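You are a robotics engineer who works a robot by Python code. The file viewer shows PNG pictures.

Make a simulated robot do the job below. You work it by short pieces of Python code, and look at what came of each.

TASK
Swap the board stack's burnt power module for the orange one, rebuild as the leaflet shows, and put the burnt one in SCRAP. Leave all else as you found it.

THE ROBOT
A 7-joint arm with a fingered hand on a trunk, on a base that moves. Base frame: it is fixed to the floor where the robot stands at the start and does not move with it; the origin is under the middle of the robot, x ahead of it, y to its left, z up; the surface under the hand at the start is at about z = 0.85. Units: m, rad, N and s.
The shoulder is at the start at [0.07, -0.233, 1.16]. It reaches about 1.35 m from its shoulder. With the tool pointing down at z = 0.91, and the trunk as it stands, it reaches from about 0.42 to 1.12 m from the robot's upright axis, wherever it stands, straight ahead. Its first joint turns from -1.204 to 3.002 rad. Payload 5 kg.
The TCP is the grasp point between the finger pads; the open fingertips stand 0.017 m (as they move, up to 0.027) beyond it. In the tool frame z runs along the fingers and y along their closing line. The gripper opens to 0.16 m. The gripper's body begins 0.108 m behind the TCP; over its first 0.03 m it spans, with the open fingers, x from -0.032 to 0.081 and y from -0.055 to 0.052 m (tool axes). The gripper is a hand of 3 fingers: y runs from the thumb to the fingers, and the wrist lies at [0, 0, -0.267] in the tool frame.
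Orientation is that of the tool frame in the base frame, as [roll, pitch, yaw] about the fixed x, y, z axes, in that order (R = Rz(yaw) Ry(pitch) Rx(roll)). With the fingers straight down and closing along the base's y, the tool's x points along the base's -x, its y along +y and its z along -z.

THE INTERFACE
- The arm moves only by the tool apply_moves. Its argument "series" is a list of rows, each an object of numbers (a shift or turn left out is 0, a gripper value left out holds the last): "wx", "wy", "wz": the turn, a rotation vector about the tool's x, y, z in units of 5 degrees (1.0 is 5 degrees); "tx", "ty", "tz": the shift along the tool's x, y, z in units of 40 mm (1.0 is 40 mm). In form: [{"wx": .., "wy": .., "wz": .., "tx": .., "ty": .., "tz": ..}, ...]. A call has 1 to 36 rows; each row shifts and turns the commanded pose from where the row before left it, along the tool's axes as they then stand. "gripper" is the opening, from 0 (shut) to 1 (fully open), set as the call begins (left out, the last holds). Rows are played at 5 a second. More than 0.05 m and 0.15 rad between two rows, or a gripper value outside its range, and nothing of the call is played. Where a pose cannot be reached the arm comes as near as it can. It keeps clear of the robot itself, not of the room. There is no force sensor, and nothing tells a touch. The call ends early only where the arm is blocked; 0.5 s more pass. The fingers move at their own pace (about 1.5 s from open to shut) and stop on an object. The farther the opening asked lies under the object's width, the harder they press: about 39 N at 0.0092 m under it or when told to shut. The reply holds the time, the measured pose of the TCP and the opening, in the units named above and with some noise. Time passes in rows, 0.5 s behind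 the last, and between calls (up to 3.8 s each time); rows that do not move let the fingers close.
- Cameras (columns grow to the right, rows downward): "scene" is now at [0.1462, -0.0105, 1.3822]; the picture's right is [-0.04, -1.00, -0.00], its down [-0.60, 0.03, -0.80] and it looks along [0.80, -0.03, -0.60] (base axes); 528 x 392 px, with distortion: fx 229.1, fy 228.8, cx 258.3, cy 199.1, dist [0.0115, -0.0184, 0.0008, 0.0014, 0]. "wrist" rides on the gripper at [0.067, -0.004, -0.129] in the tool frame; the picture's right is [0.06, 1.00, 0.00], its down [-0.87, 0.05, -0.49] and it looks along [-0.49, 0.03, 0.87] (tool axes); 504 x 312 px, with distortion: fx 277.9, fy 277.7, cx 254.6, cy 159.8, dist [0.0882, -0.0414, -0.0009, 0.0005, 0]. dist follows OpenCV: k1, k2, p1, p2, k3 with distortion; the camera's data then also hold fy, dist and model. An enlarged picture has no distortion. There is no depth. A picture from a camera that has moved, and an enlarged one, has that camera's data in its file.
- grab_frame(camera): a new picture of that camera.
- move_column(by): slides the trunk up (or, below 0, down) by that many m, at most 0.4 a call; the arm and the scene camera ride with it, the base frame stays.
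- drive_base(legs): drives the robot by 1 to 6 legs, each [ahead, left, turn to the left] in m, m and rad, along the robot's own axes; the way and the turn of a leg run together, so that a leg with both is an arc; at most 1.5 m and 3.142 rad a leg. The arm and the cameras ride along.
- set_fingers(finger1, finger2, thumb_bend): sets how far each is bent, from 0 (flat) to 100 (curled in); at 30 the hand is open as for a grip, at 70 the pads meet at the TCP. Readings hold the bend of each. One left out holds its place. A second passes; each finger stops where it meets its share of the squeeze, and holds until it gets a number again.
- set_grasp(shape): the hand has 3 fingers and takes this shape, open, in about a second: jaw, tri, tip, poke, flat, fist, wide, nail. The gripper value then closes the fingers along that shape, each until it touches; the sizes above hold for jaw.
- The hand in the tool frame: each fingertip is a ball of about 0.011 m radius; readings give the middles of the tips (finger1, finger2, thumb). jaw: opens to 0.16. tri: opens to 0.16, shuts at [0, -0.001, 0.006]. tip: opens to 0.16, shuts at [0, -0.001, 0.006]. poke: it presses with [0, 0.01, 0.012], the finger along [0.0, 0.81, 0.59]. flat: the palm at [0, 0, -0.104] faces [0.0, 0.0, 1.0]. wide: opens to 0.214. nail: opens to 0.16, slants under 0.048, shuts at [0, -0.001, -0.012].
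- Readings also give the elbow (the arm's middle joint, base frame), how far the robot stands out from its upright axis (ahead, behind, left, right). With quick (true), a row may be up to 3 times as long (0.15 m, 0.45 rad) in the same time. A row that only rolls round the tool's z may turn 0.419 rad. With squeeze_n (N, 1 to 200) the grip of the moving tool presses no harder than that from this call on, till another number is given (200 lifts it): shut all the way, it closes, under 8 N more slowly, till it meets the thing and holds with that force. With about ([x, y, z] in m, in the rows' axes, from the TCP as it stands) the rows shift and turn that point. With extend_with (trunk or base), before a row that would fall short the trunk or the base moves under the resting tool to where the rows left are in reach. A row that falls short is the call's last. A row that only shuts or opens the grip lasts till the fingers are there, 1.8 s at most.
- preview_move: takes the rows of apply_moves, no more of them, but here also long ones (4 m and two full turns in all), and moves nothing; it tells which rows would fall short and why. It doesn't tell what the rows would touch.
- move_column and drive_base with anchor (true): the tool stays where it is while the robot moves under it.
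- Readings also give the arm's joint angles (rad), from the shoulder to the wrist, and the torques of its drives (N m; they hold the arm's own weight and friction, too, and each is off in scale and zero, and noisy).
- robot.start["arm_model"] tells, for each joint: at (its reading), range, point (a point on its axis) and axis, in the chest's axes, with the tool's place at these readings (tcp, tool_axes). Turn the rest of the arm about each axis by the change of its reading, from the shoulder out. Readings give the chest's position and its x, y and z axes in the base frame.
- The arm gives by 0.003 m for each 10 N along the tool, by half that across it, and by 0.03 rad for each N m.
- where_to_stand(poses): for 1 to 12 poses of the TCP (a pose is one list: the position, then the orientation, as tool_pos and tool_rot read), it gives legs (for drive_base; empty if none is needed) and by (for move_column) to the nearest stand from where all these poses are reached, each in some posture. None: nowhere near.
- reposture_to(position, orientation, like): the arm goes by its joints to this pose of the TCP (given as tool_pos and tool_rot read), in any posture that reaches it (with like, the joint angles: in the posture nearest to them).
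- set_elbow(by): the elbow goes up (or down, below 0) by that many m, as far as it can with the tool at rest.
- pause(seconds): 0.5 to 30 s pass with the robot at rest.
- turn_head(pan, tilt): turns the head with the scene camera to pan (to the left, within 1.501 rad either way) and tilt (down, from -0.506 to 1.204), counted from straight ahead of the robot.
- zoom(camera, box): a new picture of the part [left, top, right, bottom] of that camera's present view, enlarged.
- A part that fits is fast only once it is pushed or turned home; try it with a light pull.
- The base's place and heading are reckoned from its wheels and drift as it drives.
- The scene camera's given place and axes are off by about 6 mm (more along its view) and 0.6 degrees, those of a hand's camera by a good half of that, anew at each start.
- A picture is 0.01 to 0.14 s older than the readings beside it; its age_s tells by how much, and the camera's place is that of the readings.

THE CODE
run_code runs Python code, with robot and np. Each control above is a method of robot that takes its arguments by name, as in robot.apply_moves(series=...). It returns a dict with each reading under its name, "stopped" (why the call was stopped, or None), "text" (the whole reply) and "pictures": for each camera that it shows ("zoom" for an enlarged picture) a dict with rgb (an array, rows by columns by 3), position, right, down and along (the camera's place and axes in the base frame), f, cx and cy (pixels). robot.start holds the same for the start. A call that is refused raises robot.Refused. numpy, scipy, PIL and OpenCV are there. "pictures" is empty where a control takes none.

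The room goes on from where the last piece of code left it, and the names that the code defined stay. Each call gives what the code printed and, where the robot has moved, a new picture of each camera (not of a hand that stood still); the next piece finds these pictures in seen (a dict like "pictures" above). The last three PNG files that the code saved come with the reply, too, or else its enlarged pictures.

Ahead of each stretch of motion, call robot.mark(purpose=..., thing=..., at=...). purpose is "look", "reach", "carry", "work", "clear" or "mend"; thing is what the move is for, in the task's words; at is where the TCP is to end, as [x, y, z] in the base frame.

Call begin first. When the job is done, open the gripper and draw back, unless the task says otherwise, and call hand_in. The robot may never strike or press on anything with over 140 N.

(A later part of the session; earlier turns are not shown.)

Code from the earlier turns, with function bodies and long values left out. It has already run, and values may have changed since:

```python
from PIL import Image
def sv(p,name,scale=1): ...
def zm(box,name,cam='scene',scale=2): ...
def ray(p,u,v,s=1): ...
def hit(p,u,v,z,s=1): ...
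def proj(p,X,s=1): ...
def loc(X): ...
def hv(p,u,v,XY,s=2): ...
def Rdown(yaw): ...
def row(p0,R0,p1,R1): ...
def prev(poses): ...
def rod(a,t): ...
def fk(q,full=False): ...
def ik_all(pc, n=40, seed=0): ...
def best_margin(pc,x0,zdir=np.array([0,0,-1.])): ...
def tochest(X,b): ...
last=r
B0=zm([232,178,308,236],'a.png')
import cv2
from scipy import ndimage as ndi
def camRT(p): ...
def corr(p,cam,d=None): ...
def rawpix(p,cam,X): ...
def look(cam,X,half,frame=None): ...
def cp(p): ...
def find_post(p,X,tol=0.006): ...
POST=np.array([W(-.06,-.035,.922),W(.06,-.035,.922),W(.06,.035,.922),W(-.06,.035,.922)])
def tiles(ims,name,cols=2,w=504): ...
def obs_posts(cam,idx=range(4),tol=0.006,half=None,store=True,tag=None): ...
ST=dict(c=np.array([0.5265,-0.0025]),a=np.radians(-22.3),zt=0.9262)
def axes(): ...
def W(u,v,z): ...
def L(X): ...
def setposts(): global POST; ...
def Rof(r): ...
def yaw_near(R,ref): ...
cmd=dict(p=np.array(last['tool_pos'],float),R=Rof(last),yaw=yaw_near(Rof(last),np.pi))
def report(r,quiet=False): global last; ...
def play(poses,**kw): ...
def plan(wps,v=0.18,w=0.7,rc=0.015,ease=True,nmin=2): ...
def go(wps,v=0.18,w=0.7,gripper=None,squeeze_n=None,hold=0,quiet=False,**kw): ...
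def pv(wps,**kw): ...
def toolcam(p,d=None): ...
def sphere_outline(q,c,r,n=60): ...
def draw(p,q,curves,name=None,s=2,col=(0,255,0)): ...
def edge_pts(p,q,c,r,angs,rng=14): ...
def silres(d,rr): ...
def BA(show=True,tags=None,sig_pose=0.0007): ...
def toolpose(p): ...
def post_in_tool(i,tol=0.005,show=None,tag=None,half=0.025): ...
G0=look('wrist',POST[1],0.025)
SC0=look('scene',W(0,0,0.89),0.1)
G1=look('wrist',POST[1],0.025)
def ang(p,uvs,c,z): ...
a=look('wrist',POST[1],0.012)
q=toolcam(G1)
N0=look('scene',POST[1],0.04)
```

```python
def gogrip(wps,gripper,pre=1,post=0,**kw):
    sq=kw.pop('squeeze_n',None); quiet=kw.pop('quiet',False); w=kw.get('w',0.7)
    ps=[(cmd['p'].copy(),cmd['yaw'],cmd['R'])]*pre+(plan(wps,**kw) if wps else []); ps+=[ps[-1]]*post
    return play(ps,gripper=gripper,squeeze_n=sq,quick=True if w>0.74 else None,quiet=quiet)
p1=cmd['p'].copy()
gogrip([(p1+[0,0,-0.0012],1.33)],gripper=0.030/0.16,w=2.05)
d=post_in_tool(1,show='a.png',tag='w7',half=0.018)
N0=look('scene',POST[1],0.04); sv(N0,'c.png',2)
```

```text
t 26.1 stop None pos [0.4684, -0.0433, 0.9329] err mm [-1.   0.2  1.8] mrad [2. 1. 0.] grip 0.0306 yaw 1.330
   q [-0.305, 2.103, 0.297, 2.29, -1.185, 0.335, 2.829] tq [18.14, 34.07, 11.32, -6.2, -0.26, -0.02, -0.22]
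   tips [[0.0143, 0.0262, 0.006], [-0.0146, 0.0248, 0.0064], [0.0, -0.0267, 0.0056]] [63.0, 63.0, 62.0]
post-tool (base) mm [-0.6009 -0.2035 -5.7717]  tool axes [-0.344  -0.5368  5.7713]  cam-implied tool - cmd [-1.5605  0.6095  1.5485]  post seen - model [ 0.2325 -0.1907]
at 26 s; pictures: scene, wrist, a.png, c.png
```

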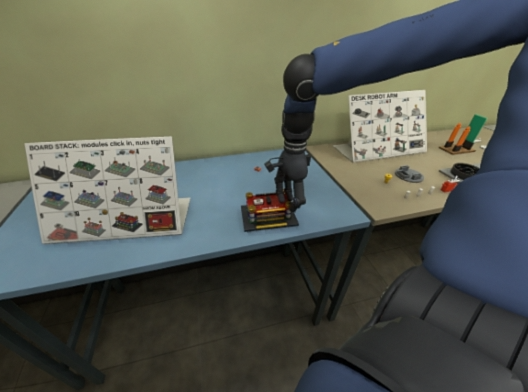

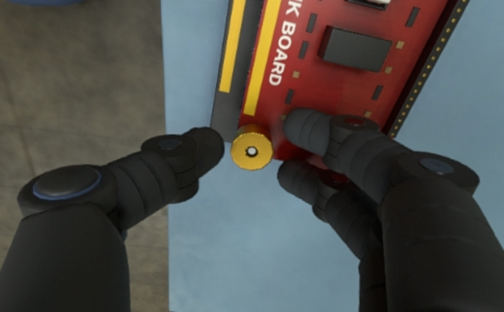

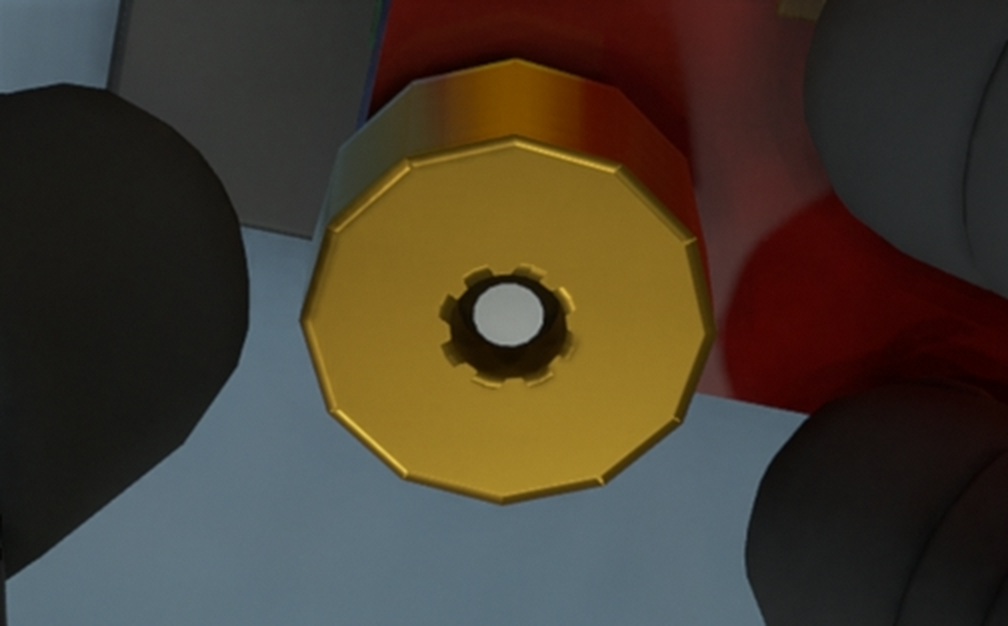

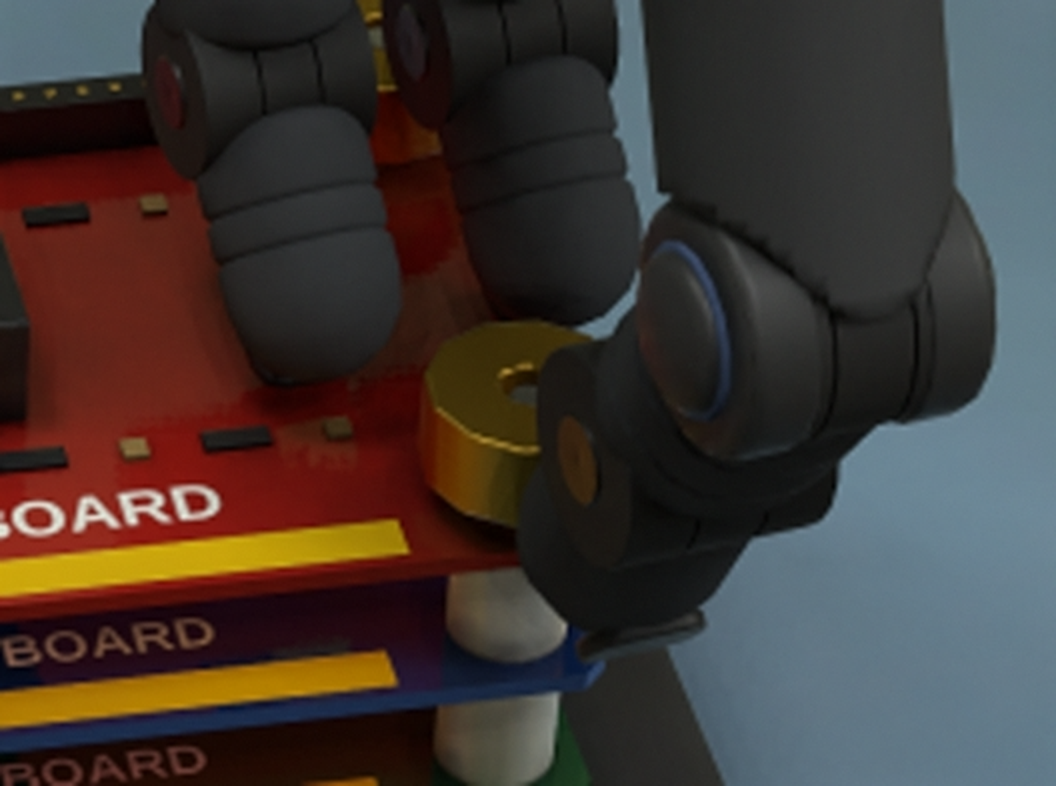

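```python
p1=cmd['p'].copy()
gogrip([(p1+[0,0,0.0013],1.33+2.8),(p1+[0,0,0.0028],6.98)],gripper=0.0,squeeze_n=8,w=2.05)
d=post_in_tool(1,show='a.png',half=0.018)
N0=look('scene',POST[1],0.04); sv(N0,'c.png',2)
```

```text
t 30.8 stop None pos [0.4681, -0.0426, 0.9335] err mm [-1.3  0.9 -0.4] mrad [-1.  3.  4.] grip 0.0118 yaw 6.980
   q [-0.237, 2.293, 0.086, 2.299, -0.935, 0.37, -2.798] tq [19.67, 31.98, 10.05, -7.65, -0.22, 0.34, -0.05]
   tips [[0.0142, 0.0118, 0.0059], [-0.0149, 0.0128, 0.0063], [-0.0003, -0.0214, 0.0048]] [69.0, 69.0, 65.0]
post-tool (base) mm [-0.0179  0.0645 -7.5276]  tool axes [ 0.0394 -0.0658  7.5275]  cam-implied tool - cmd [-1.7598  0.1276  0.5045]  post seen - model [ 0.6162 -0.4046]
at 31 s; pictures: scene, wrist, a.png, c.png
```

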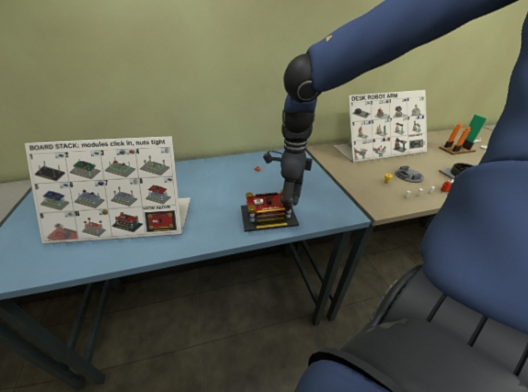

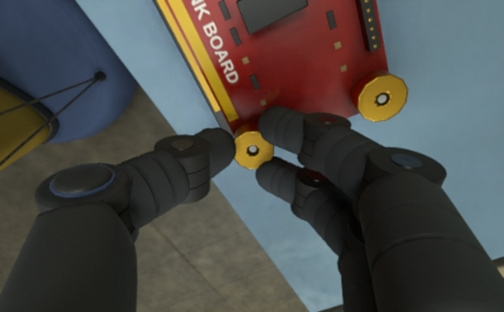

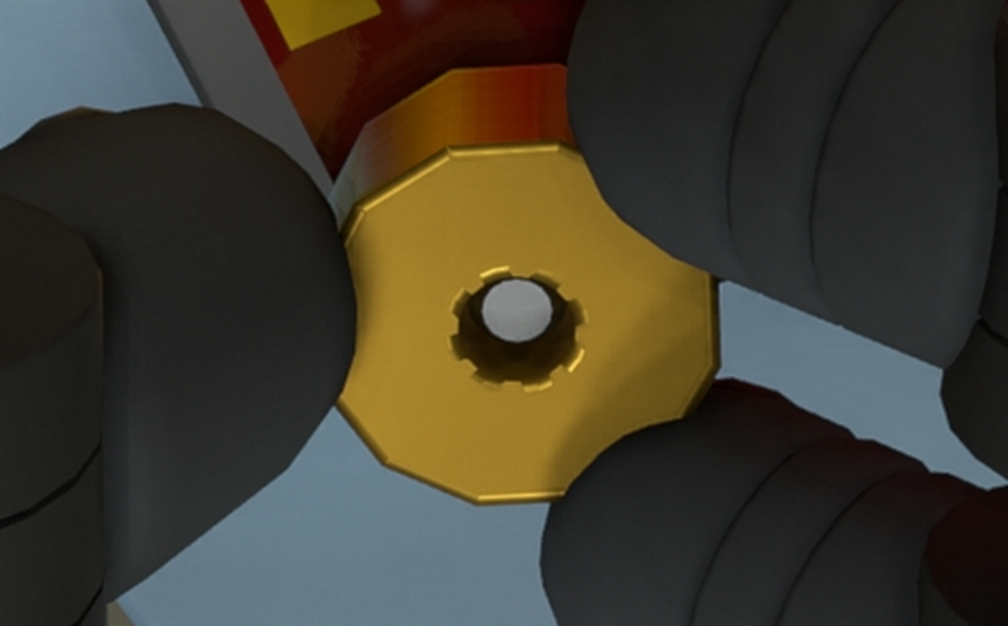

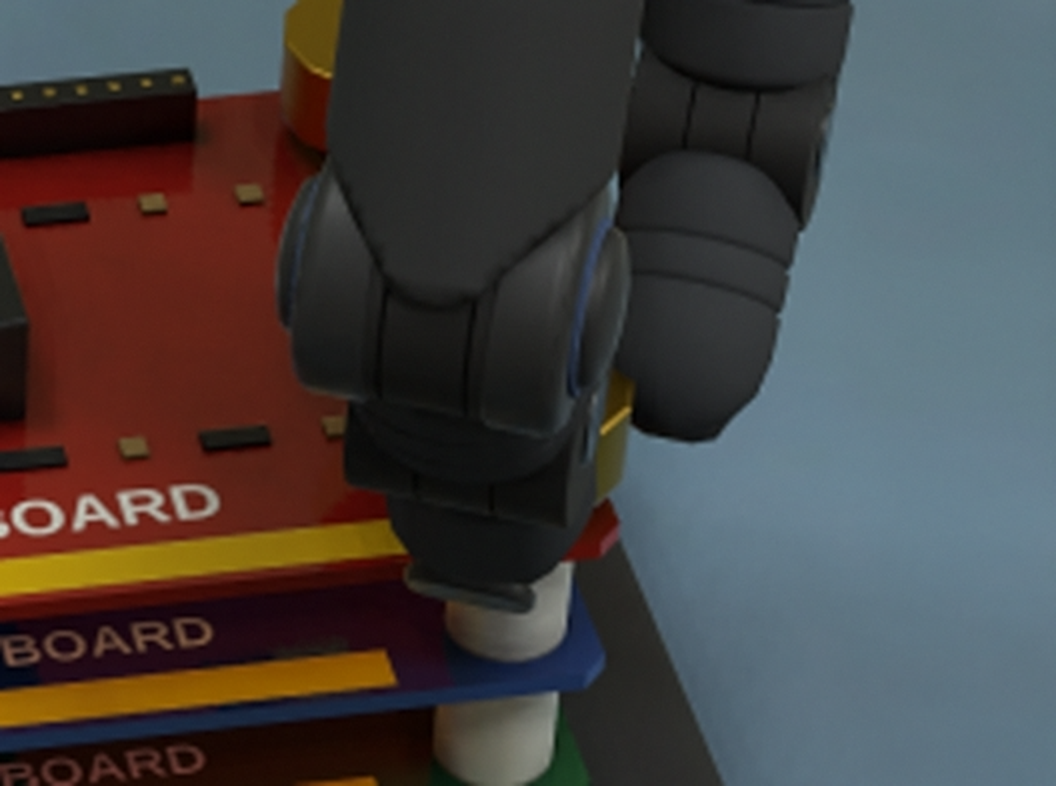

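```python
go([(cmd['p']+[0,0,0.003],cmd['yaw'])],v=0.015)
d=post_in_tool(1,show='a.png',half=0.018)
N0=look('scene',W(0.03,-0.02,0.89),0.07); sv(N0,'c.png',2)
```

```text
t 31.8 stop None pos [0.4686, -0.0437, 0.9381] err mm [-0.8 -0.2  1.2] mrad [-1.  0.  2.] grip 0.0114 yaw 6.980
   q [-0.229, 2.297, 0.087, 2.297, -0.939, 0.38, -2.794] tq [16.56, 31.27, 8.46, -6.77, -0.15, 0.35, -0.24]
   tips [[0.0149, 0.0108, 0.0056], [-0.0151, 0.0127, 0.0055], [-0.0004, -0.0191, 0.0028]] [70.0, 70.0, 66.0]
post-tool (base) mm [  0.021   -0.2225 -13.148 ]  tool axes [-0.1032  0.1697 13.1484]  cam-implied tool - cmd [-2.7228  0.3446  3.1249]  post seen - model [-0.3079 -0.4747]
at 32 s; pictures: scene, wrist, a.png, c.png
```

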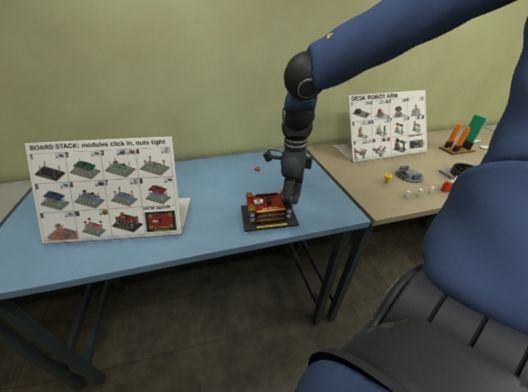

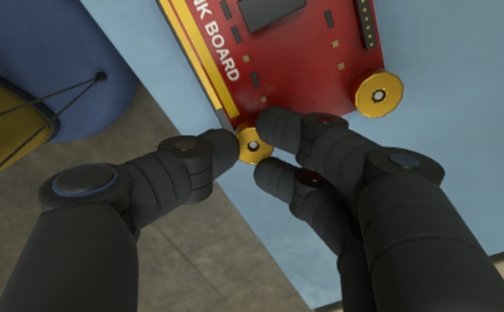

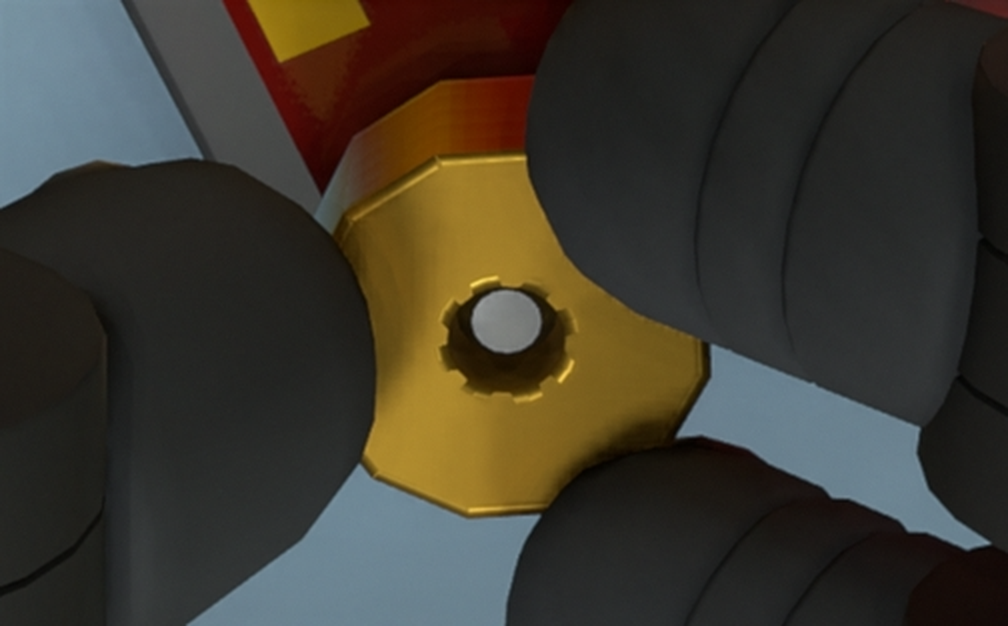

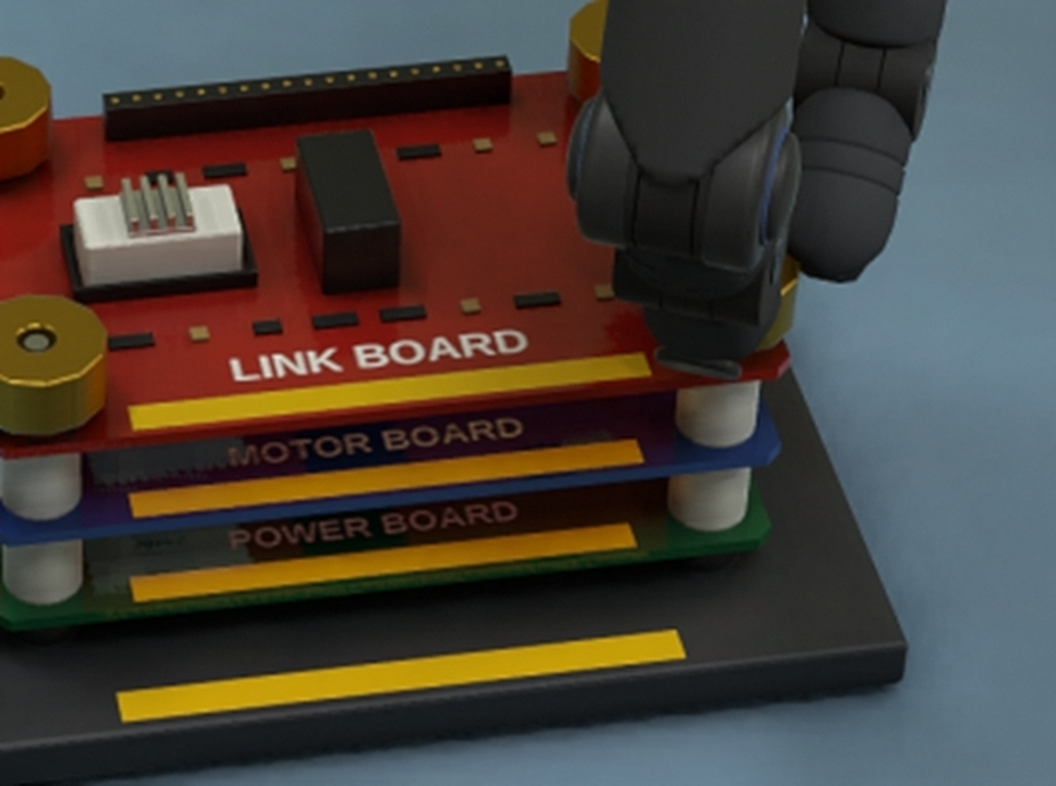

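```python
pb=np.r_[cmd['p'][:2],0.9311]
gogrip([(pb,1.33)],gripper=0.030/0.16,w=2.05,quiet=True)
d=post_in_tool(1,show='b.png',tag='w8',half=0.018)
gogrip([(pb+[0,0,0.001],1.33+2.8),(pb+[0,0,0.0035],6.98)],gripper=0.0,squeeze_n=8,w=2.05)
d=post_in_tool(1,show='a.png',half=0.018)
```

```text
post-tool (base) mm [-0.5752 -0.2223 -6.3089]  tool axes [-0.3815 -0.4895  6.3085]  cam-implied tool - cmd [-1.1184  0.788   2.0858]  post seen - model [ 0.7003 -0.0311]
t 41.4 stop None pos [0.4672, -0.0437, 0.9343] err mm [-2.2 -0.2 -0.3] mrad [-2.  2.  3.] grip 0.01 yaw 6.980
   q [-0.234, 2.292, 0.089, 2.299, -0.941, 0.372, -2.798] tq [20.11, 32.11, 10.38, -8.22, -0.19, -0.09, 0.0]
   tips [[0.0147, 0.0121, 0.0069], [-0.0155, 0.0131, 0.0078], [-0.0001, -0.0209, 0.0049]] [69.0, 69.0, 65.0]
post-tool (base) mm [-0.3769 -0.2881 -8.7542]  tool axes [-0.4701 -0.0273  8.7544]  cam-implied tool - cmd [-1.9277 -0.6037  1.0311]  post seen - model [ 0.0894 -1.4886]
at 41 s; pictures: scene, wrist, b.png, a.png
```

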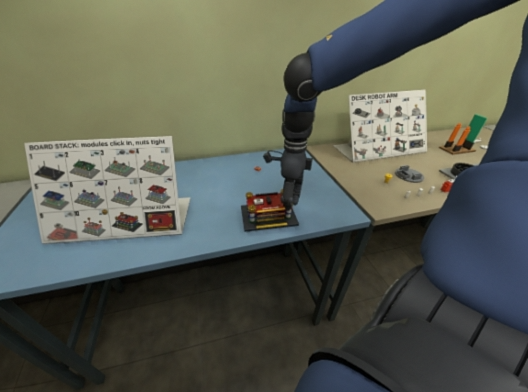

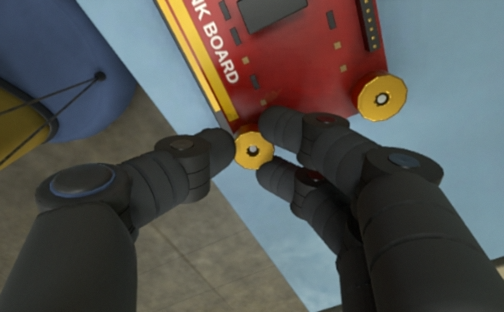

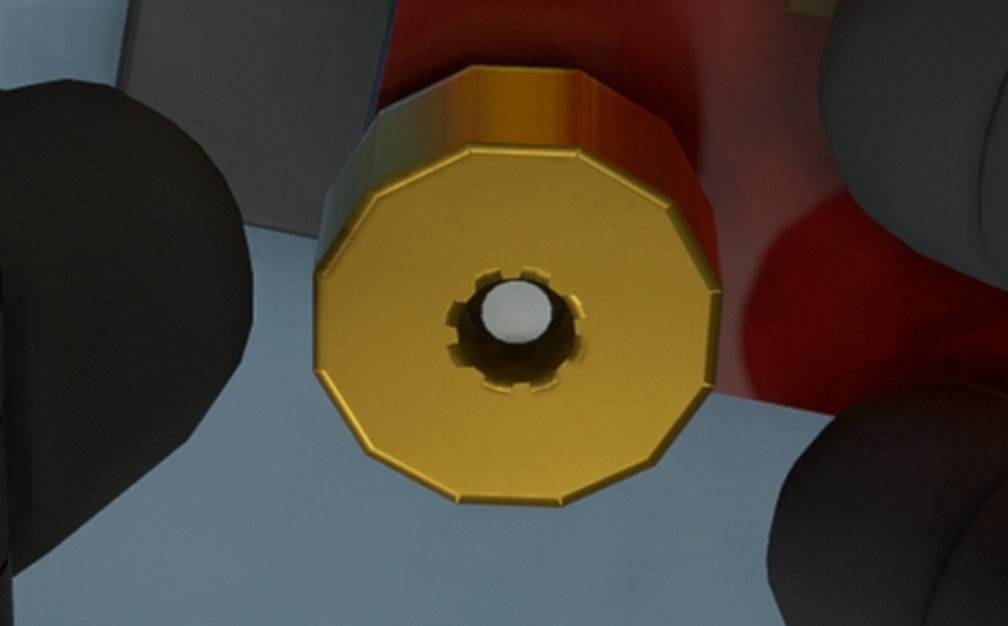

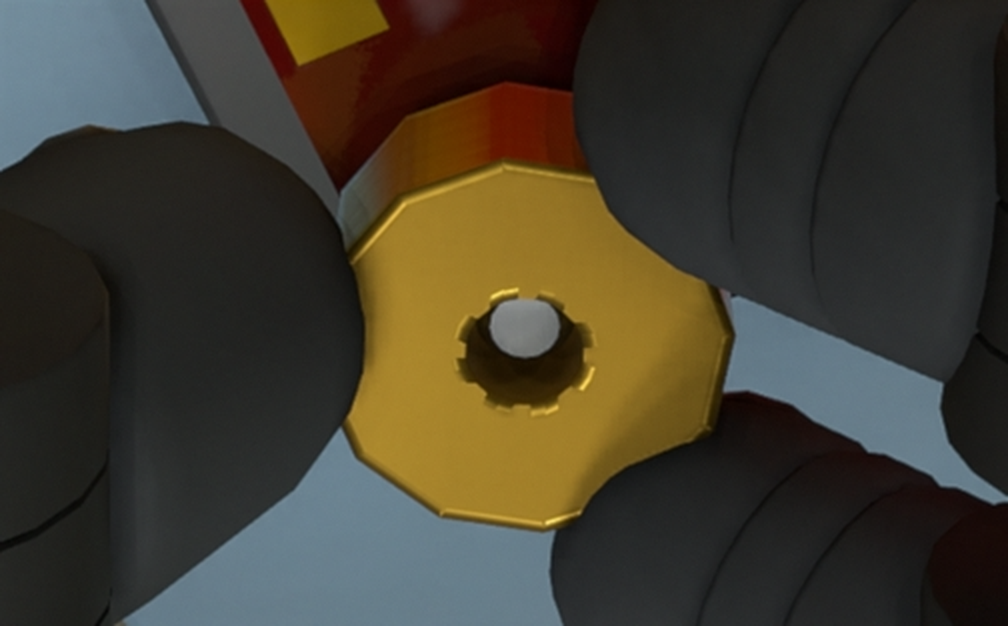

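```python
def recess(i,show=None,zguess=0.003):
    p=look('wrist',POST[i]+[0,0,zguess],0.012); q=cp(p); im=cv2.GaussianBlur(p['rgb'].astype(np.float32),(0,0),1.0)
    R_,G_,B_=im[...,0],im[...,1],im[...,2]; mx=im.max(2); mn=im.min(2)
    c=proj(q,POST[i]+[0,0,zguess]); yy,xx=np.mgrid[:im.shape[0],:im.shape[1]]
    z=(POST[i]-q['position'])@q['along']; mm=p['f']/z*0.001; rr=np.hypot(xx-c[0],yy-c[1])/mm
    goldish=(R_>1.6*B_)&(G_>1.4*B_)
    lvl=np.median(R_[(rr>5.5)&(rr<7)&goldish]) if ((rr>5.5)&(rr<7)&goldish).any() else 100
    grey=((mx-mn)<0.28*mx)&(mn>45); hole=((R_<0.62*lvl)|grey)&(rr<6.5)
    hole=ndi.binary_opening(hole,iterations=3); lab,n=ndi.label(hole)
    if n==0: print('no hole'); return None
    k=min(range(1,n+1),key=lambda k:rr[lab==k].mean()); hole=ndi.binary_fill_holes(lab==k)
    g=ndi.binary_opening(grey&hole,iterations=2)
    ys,xs=np.nonzero(hole); hc=np.array([xs.mean(),ys.mean()])
    out=None
    if g.sum()>20:
        gy,gx=np.nonzero(g); far=np.array([gx.mean(),np.percentile(gy,99.5)+1.0])
        zt=POST[i][2]; Xf=hit(q,*far,zt); o,dd=ray(q,*hc); hd=dd[:2]/np.linalg.norm(dd[:2]); Xc=Xf[:2]-hd*0.002
        t=((Xc-o[:2])@hd)/np.linalg.norm(dd[:2]); out=(o[2]+t*dd[2]-zt)*1000
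    if show:
        v=p['rgb'].copy(); v[hole^ndi.binary_erosion(hole)]=(0,255,0); v[g^ndi.binary_erosion(g)]=(255,0,255); Image.fromarray(v).save(show)
    return out
print(recess(1,'a.png'))
def stroke(i,pb,y0,y1,rise,sq=8,op=0.030):
    gogrip([(pb,y0)],gripper=op/0.16,w=2.05,quiet=True)
    gogrip([(pb+[0,0,0.3*rise],(y0+y1)/2),(pb+[0,0,rise],y1)],gripper=0.0,squeeze_n=sq,w=2.05)
pb=np.r_[cmd['p'][:2]+[-0.0003,0],0.9318]
stroke(1,pb,1.33,6.98,0.004); print(recess(1,'b.png',0.004))
d=post_in_tool(1,show='c.png',half=0.018)
```

```text
3.190739991639324
t 50.9 stop None pos [0.4683, -0.0421, 0.9373] err mm [-0.8  1.4  1.5] mrad [3. 2. 4.] grip 0.0116 yaw 6.980
   q [-0.232, 2.292, 0.086, 2.297, -0.937, 0.379, -2.8] tq [18.29, 30.83, 9.29, -7.94, 0.03, 0.02, -0.14]
   tips [[0.0143, 0.0121, 0.0058], [-0.0149, 0.013, 0.007], [-0.0001, -0.022, 0.0048]] [69.0, 69.0, 65.0]
8.084879757498387
post not found
at 51 s; pictures: scene, wrist, a.png, b.png, c.png
```

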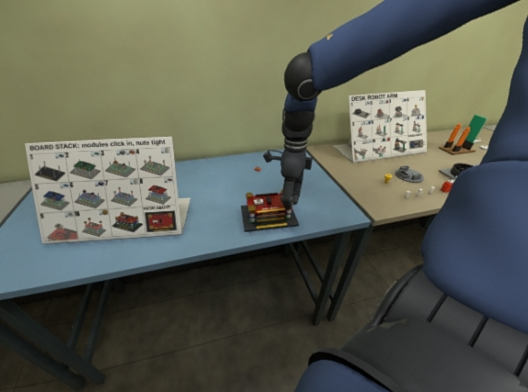

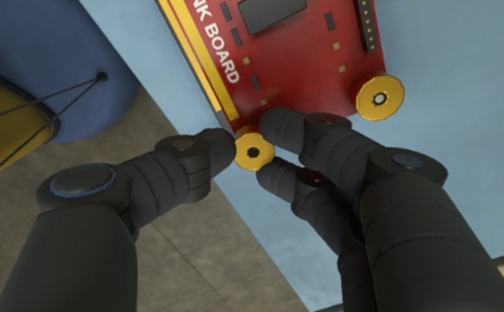

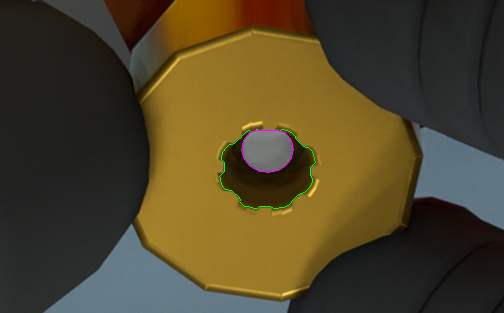

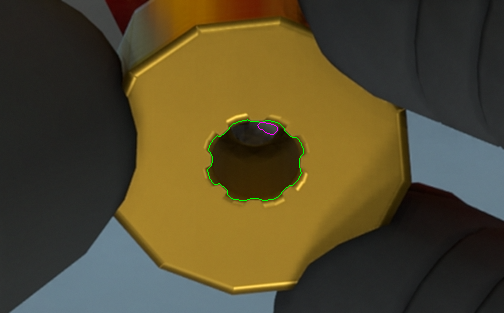

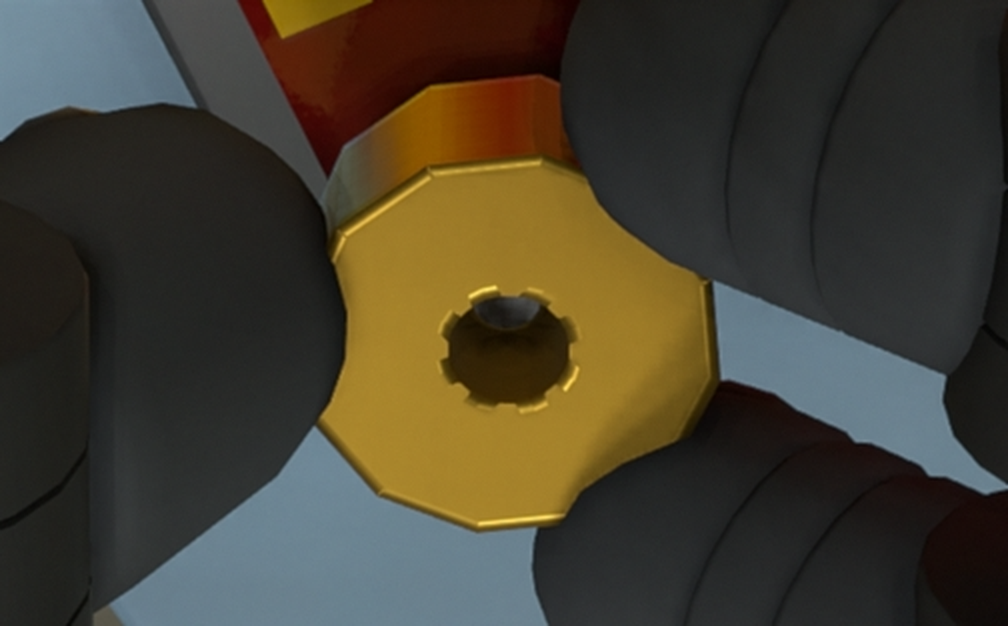

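```python
q=corr(B0,'scene')
for z in (0.856,0.858,0.860,0.862):
    print(z,[L(hit(q,u,v,z,2))*1000 for u,v in [(185,708),(922,622),(137,374)]])
for z in (0.911,0.912,0.913):
    print(z,'block',[L(hit(q,u,v,z,2))*1000 for u,v in [(498,364),(552,359),(480,300)]],'stripe',[L(hit(q,u,v,z,2))*1000 for u,v in [(357,465),(737,424)]])
X=hit(q,185,708,0.859,2); print(hv(q,187,731,X)); X=hit(q,922,622,0.859,2); print(hv(q,920,646,X))
a=look('scene',W(-0.07,-0.05,0.87),0.035); sv(a,'a.png',2)
b=look('scene',W(-0.05,0.0,0.915),0.035); sv(b,'b.png',2)
```

```text
0.856 [array([-89.3123, -60.3518, 856.    ]), array([ 91.2145, -59.3583, 856.    ]), array([-88.8647,  65.1703, 856.    ])]
0.858 [array([-89.4415, -62.3104, 858.    ]), array([ 90.4035, -61.3207, 858.    ]), array([-88.9956,  62.7377, 858.    ])]
0.86 [array([-89.5707, -64.269 , 860.    ]), array([ 89.5925, -63.283 , 860.    ]), array([-89.1265,  60.305 , 860.    ])]
0.862 [array([-89.6999, -66.2276, 862.    ]), array([ 88.7815, -65.2454, 862.    ]), array([-89.2574,  57.8724, 862.    ])]
0.911 block [array([ -6.1168, -11.5382, 911.    ]), array([  7.116 , -11.7015, 911.    ]), array([ -5.9036,  13.7054, 911.    ])] stripe [array([-45.2028, -42.7232, 911.    ]), array([ 45.3172, -42.2053, 911.    ])]
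0.912 block [array([ -6.3643, -12.7338, 912.    ]), array([  6.8407, -12.8968, 912.    ]), array([ -6.1515,  12.4565, 912.    ])] stripe [array([-45.3678, -43.8532, 912.    ]), array([ 44.9614, -43.3363, 912.    ])]
0.913 block [array([ -6.6117, -13.9295, 913.    ]), array([  6.5654, -14.0922, 913.    ]), array([ -6.3993,  11.2077, 913.    ])] stripe [array([-45.5329, -44.9831, 913.    ]), array([ 44.6056, -44.4674, 913.    ])]
[0.4992 0.1057 0.8513]
[ 0.4299 -0.0601  0.851 ]
at 51 s; pictures: a.png, b.png
```

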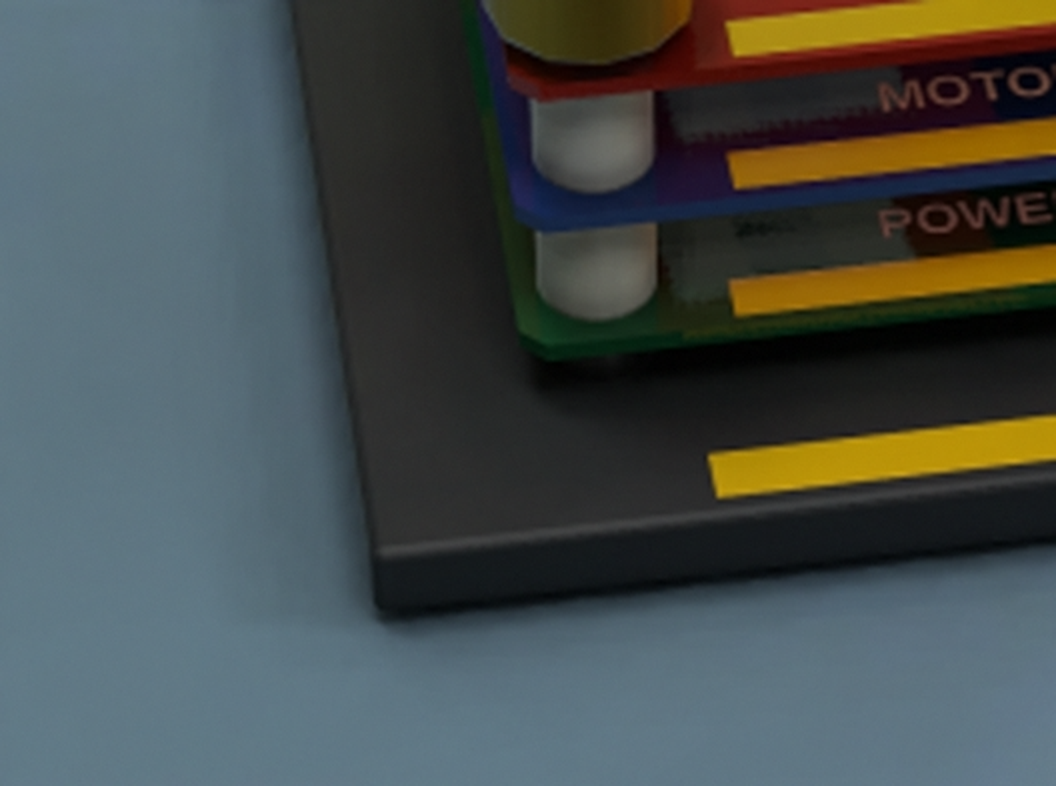

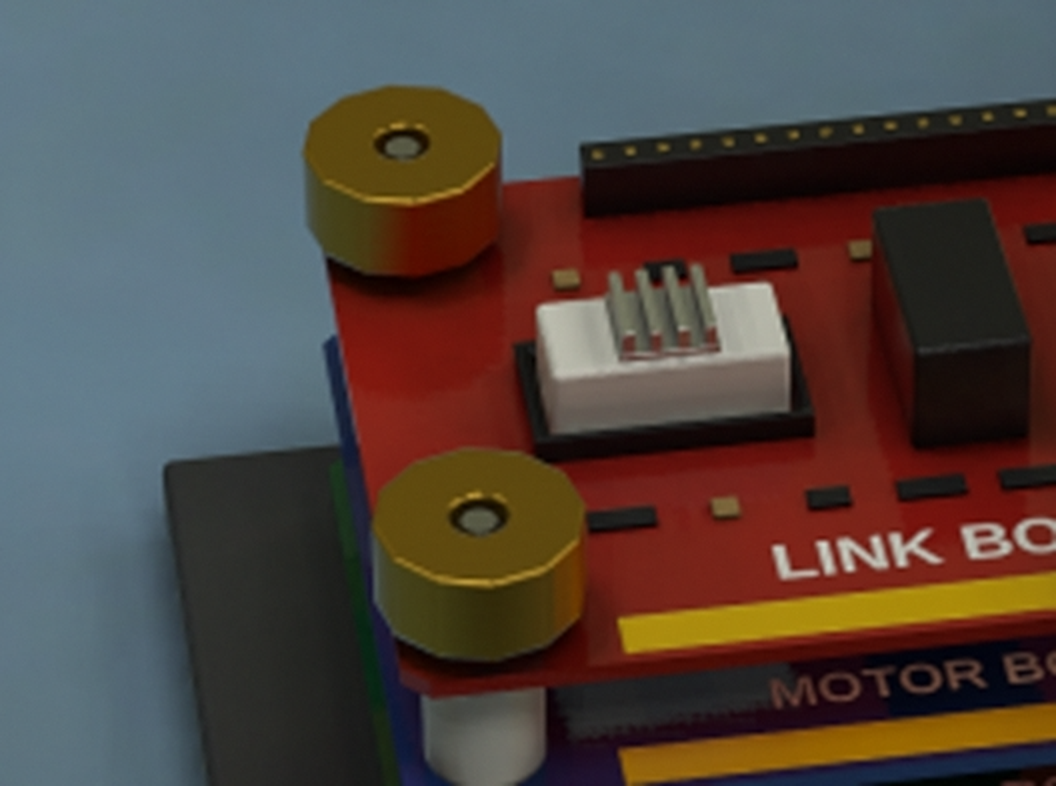

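```python
q=cp(b); X=hit(q,586,217,0.912,2); print('header',L(X)*1000,L(hv(q,585,167,X))*1000)
X=hit(q,540,461,0.912,2); print('socket',L(X)*1000,L(hv(q,539,440,X))*1000)
print('white top',[L(hit(q,u,v,z,2))*1000 for z in (0.922,0.923) for u,v in [(551,376),(789,361),(537,302)]])
OFF=np.array([-0.0018,0.0004,0.0012])   # reached - commanded
YV=ST['a']+np.pi/2   # yaw with the closing line along the stack's short axis
PARK={1:(0.15,-0.01),2:(0.15,0.06),0:(-0.145,-0.01),3:(-0.145,0.06)}
PK={}
p1=cmd['p'].copy(); pk=W(*PARK[1],0.8676); y=YV+np.pi
robot.mark(purpose='carry',thing='front right nut',at=[float(x) for x in pk])
wps=[(p1+[0,0,0.022],cmd['yaw'],0.04),(W(0.135,-0.015,0.950),y+0.5),(pk+[0,0,0.05],y),(pk+[0,0,0.008],y,0.12),(pk,y,0.02)]
pv(wps,w=1.9)
go(wps,w=1.9)
a=look('scene',pk,0.04); sv(a,'a.png',2)
a=look('wrist',pk-[0,0,0.005],0.025); sv(a,'b.png',2)
```

```text
header [-37.7499  36.6094 912.    ] [-37.7939  36.6155 919.6006]
socket [-49.7289  -8.6367 912.    ] [-49.7984  -8.6278 915.1464]
white top [array([-47.8801,  -5.6182, 922.    ]), array([-20.32  ,  -7.1931, 922.    ]), array([-47.5631,   8.3222, 922.    ]), array([-48.0411,  -6.8528, 923.    ]), array([-20.5404,  -8.4243, 923.    ]), array([-47.7248,   7.0576, 923.    ])]
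15 every row is in reach
t 54.4 stop None pos [0.4532, -0.1349, 0.8693] err mm [-1.7  0.6  1.7] mrad [2. 1. 7.] grip 0.0116 yaw 4.311
   q [-0.162, 2.039, -0.035, 2.225, -1.121, 0.234, -0.363] tq [15.24, 39.75, 11.78, -4.84, -0.24, -0.14, -0.22]
   tips [[0.0143, 0.0121, 0.0058], [-0.0149, 0.013, 0.007], [-0.0001, -0.022, 0.0048]] [69.0, 69.0, 65.0]
at 54 s; pictures: scene, wrist, a.png, b.png
```

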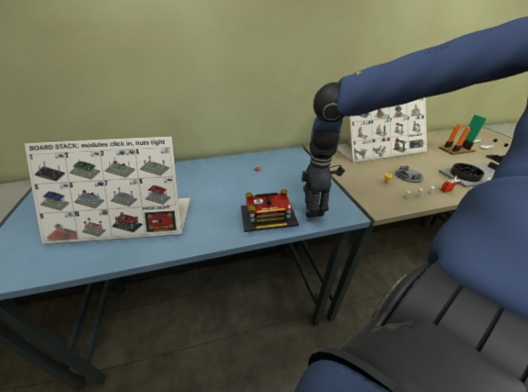

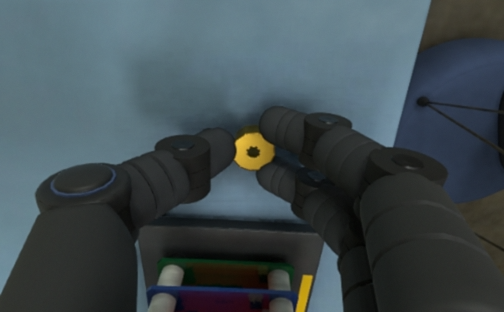

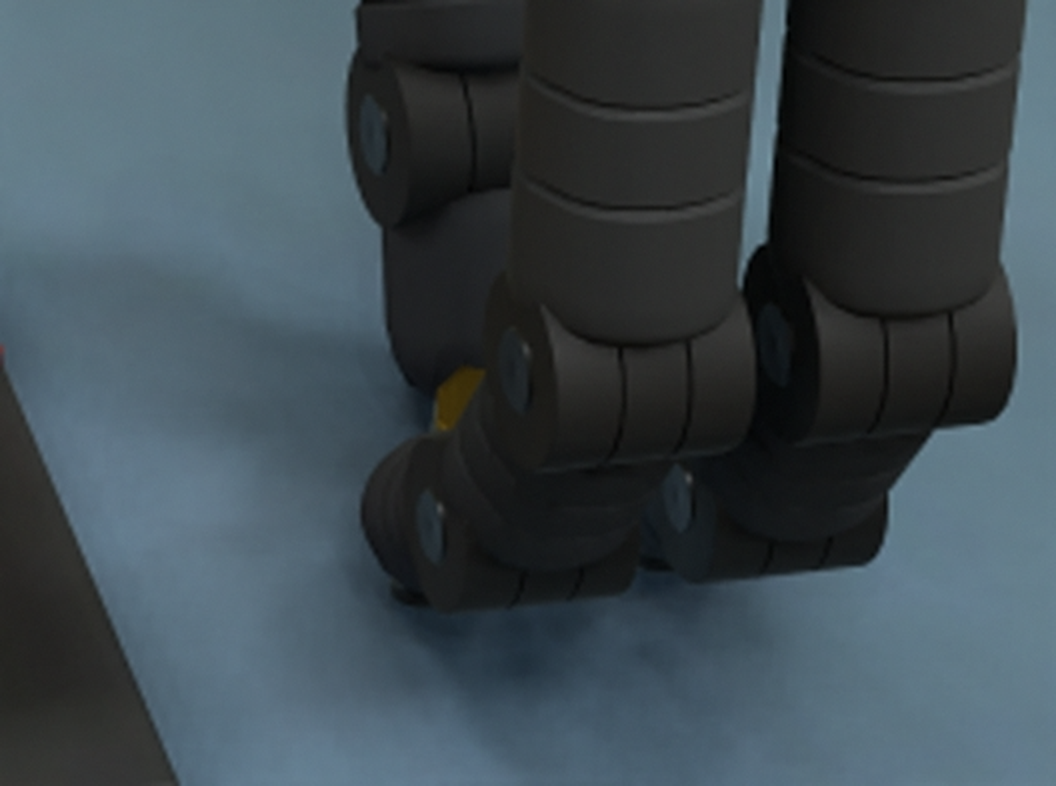

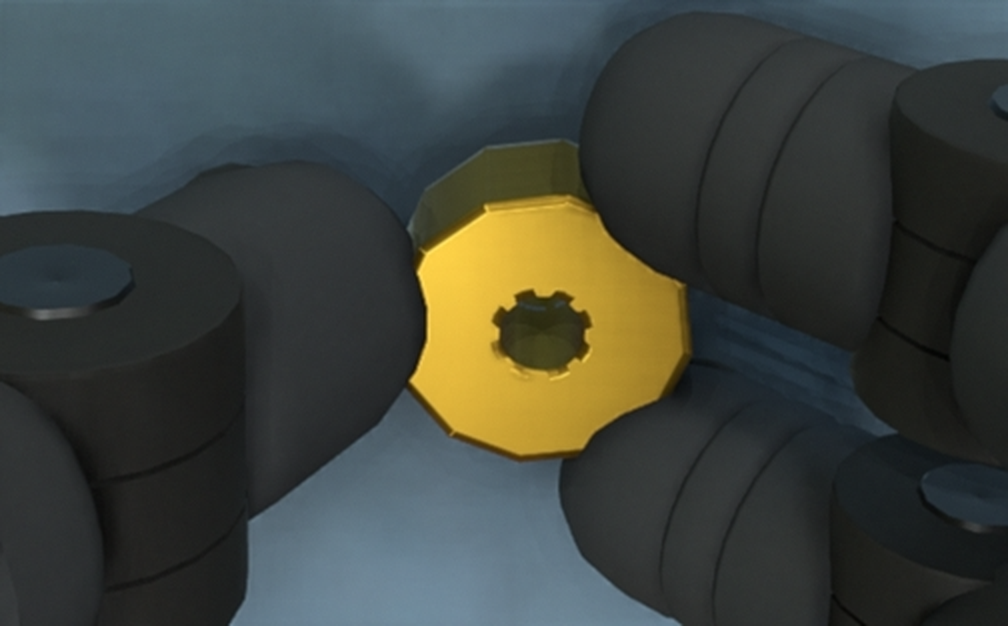

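```python
PK[1]=(cmd['p'].copy(),cmd['yaw'])
robot.mark(purpose='clear',thing='front right nut',at=[float(x) for x in cmd['p']+[0,0,0.05]])
gogrip([],gripper=0.030/0.16,quiet=True)
nutpic={1:look('wrist',cmd['p']-[0,0,0.005],0.025)}; sv(nutpic[1],'a.png',1)
h=POST[2]-OFF; h[2]=0.950
robot.mark(purpose='reach',thing='back right nut',at=[float(x) for x in POST[2]+[0,0,0.011]])
p1=cmd['p'].copy()
wps=[(p1+[0,0,0.03],cmd['yaw'],0.1),(p1+[0,0,0.088],cmd['yaw']-0.5),(h+[0,0,0.008],1.6),(h,1.3)]
pv(wps,w=1.9); go(wps,w=1.9)
d=post_in_tool(2,show='b.png',tag='w9')
```

```text
11 every row is in reach
t 58.5 stop None pos [0.5318, -0.071, 0.9512] err mm [-1.4 -0.4  1.2] mrad [ 3.  1. -4.] grip 0.0296 yaw 1.300
   q [-0.382, 2.135, 0.351, 2.122, -1.206, 0.386, 2.747] tq [20.74, 35.0, 12.06, -6.97, -0.01, -0.09, -0.25]
   tips [[0.0148, 0.0257, 0.0064], [-0.015, 0.0259, 0.0064], [0.0, -0.0265, 0.0049]] [63.0, 62.0, 63.0]
post-tool (base) mm [ -0.0016  -0.0528 -25.1171]  tool axes [-0.1279  0.0257 25.1169]  cam-implied tool - cmd [-1.8348  0.6795  1.994 ]  post seen - model [-0.0364  0.2267]
at 58 s; pictures: scene, wrist, a.png, b.png
```

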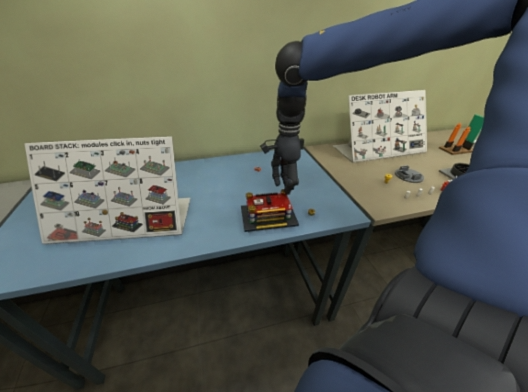

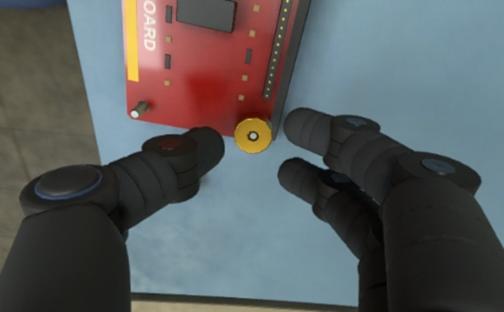

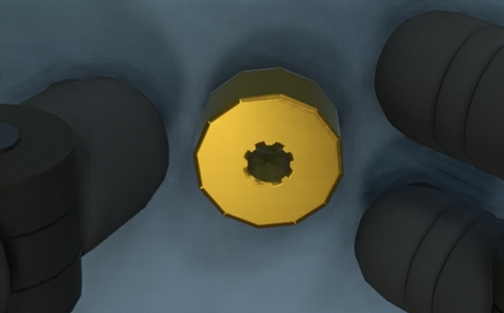

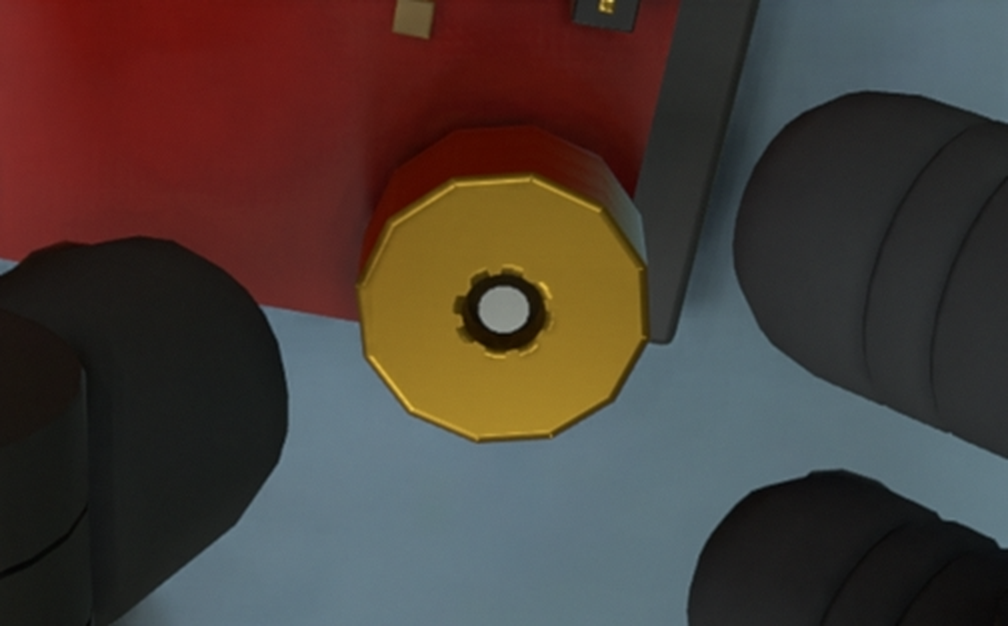

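```python
T2=look('wrist',POST[2],0.018)
pb=np.r_[cmd['p'][:2]+d[:2],0.9371]
go([(pb,1.3)],v=0.04,quiet=True)
gogrip([],gripper=0.0,squeeze_n=8)
d=post_in_tool(2,show='a.png',half=0.02)
a=look('scene',POST[2],0.035); sv(a,'b.png',2)
```

```text
t 60.7 stop None pos [0.5316, -0.0699, 0.9399] err mm [-1.6  0.7  2.8] mrad [ 4. -0.  3.] grip 0.0086 yaw 1.300
   q [-0.4, 2.129, 0.346, 2.128, -1.192, 0.367, 2.749] tq [21.02, 32.61, 11.62, -5.95, -0.26, 0.19, -0.2]
   tips [[0.0158, 0.0095, 0.0053], [-0.0145, 0.0137, 0.0052], [-0.0004, -0.0189, 0.004]] [70.0, 69.0, 66.0]
post-tool (base) mm [  0.3049   0.1802 -12.2762]  tool axes [ 0.1898  0.2299 12.2777]  cam-implied tool - cmd [-1.2679  0.5937  2.0531]  post seen - model [0.8354 0.3211]
at 61 s; pictures: scene, wrist, a.png, b.png
```

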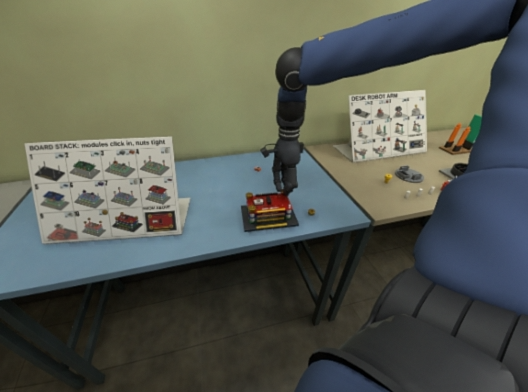

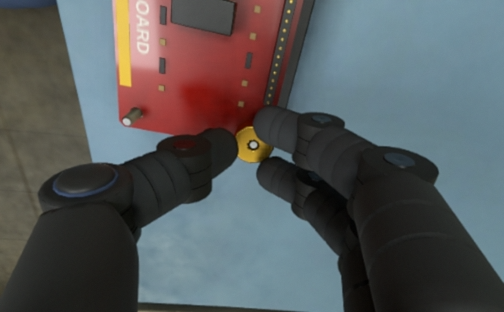

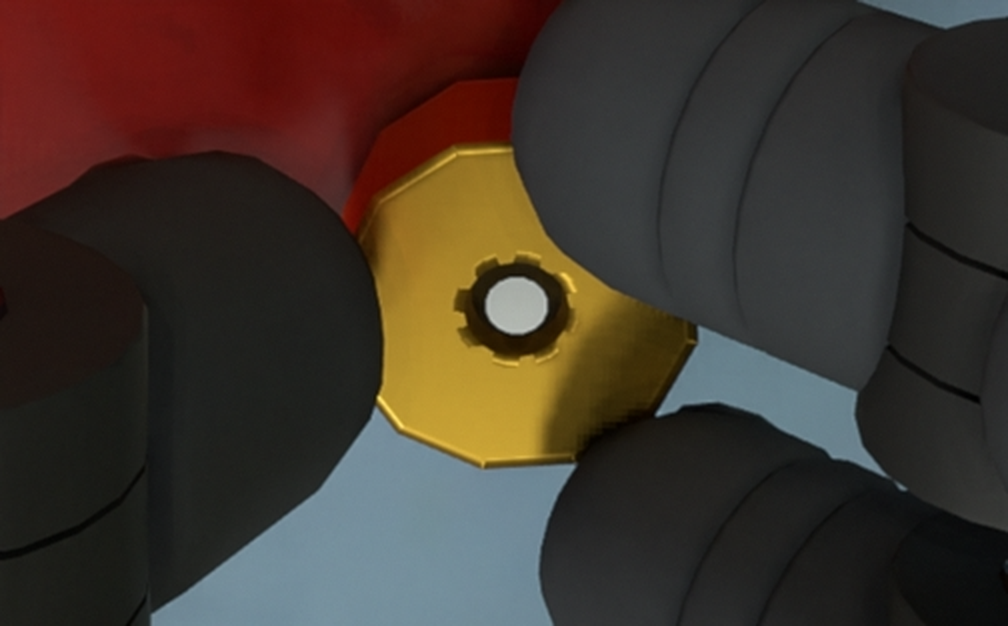

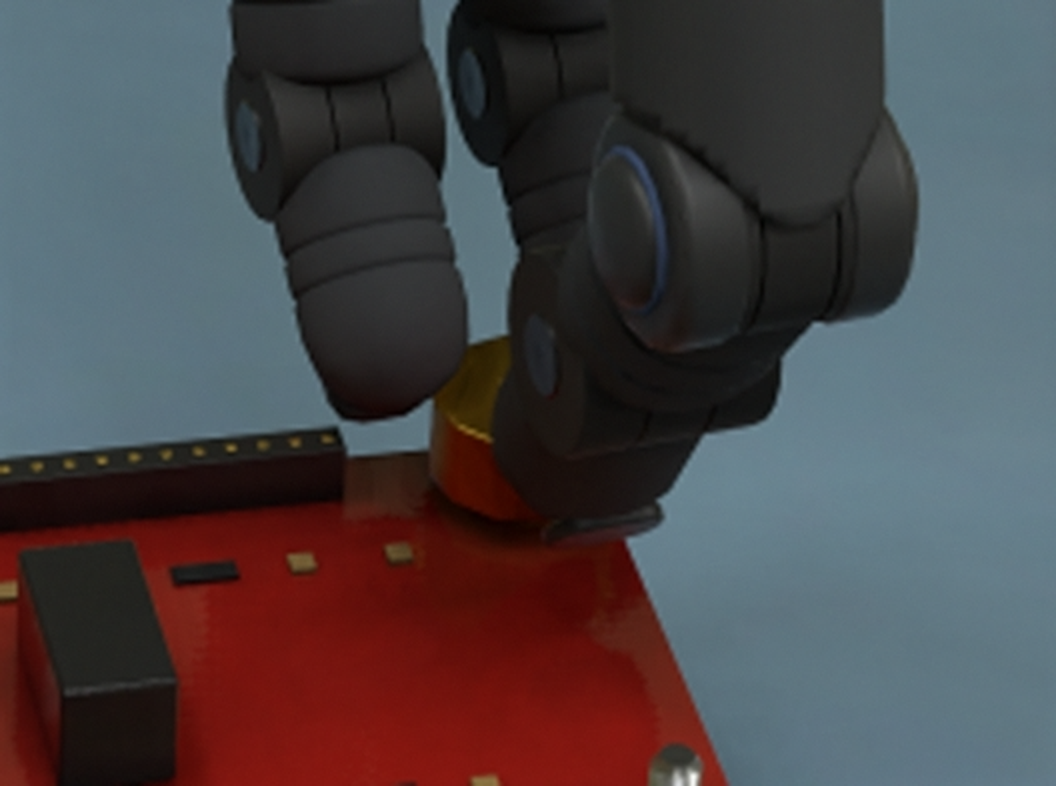

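```python
robot.mark(purpose='work',thing='back right nut',at=[float(x) for x in cmd['p']])
go([(cmd['p']+[0,0,-0.0005],1.3+1.3)],w=1.2)
d=post_in_tool(2,show='a.png',half=0.02); print(recess(2,None,0.001))
a=look('scene',POST[2],0.035); sv(a,'b.png',2)
```

```text
t 62.5 stop None pos [0.5325, -0.0696, 0.9414] err mm [-0.7  1.   4.8] mrad [ 1. -0.  0.] grip 0.0055 yaw 2.600
   q [-0.368, 2.185, 0.272, 2.129, -1.121, 0.387, 1.461] tq [18.86, 31.72, 9.65, -5.0, -0.18, 0.49, -0.24]
   tips [[0.0153, 0.0094, 0.0063], [-0.0141, 0.0091, 0.0055], [0.0002, -0.0132, 0.0028]] [71.0, 71.0, 68.0]
post not found
-6.367979936570456
at 63 s; pictures: scene, wrist, a.png, b.png
```

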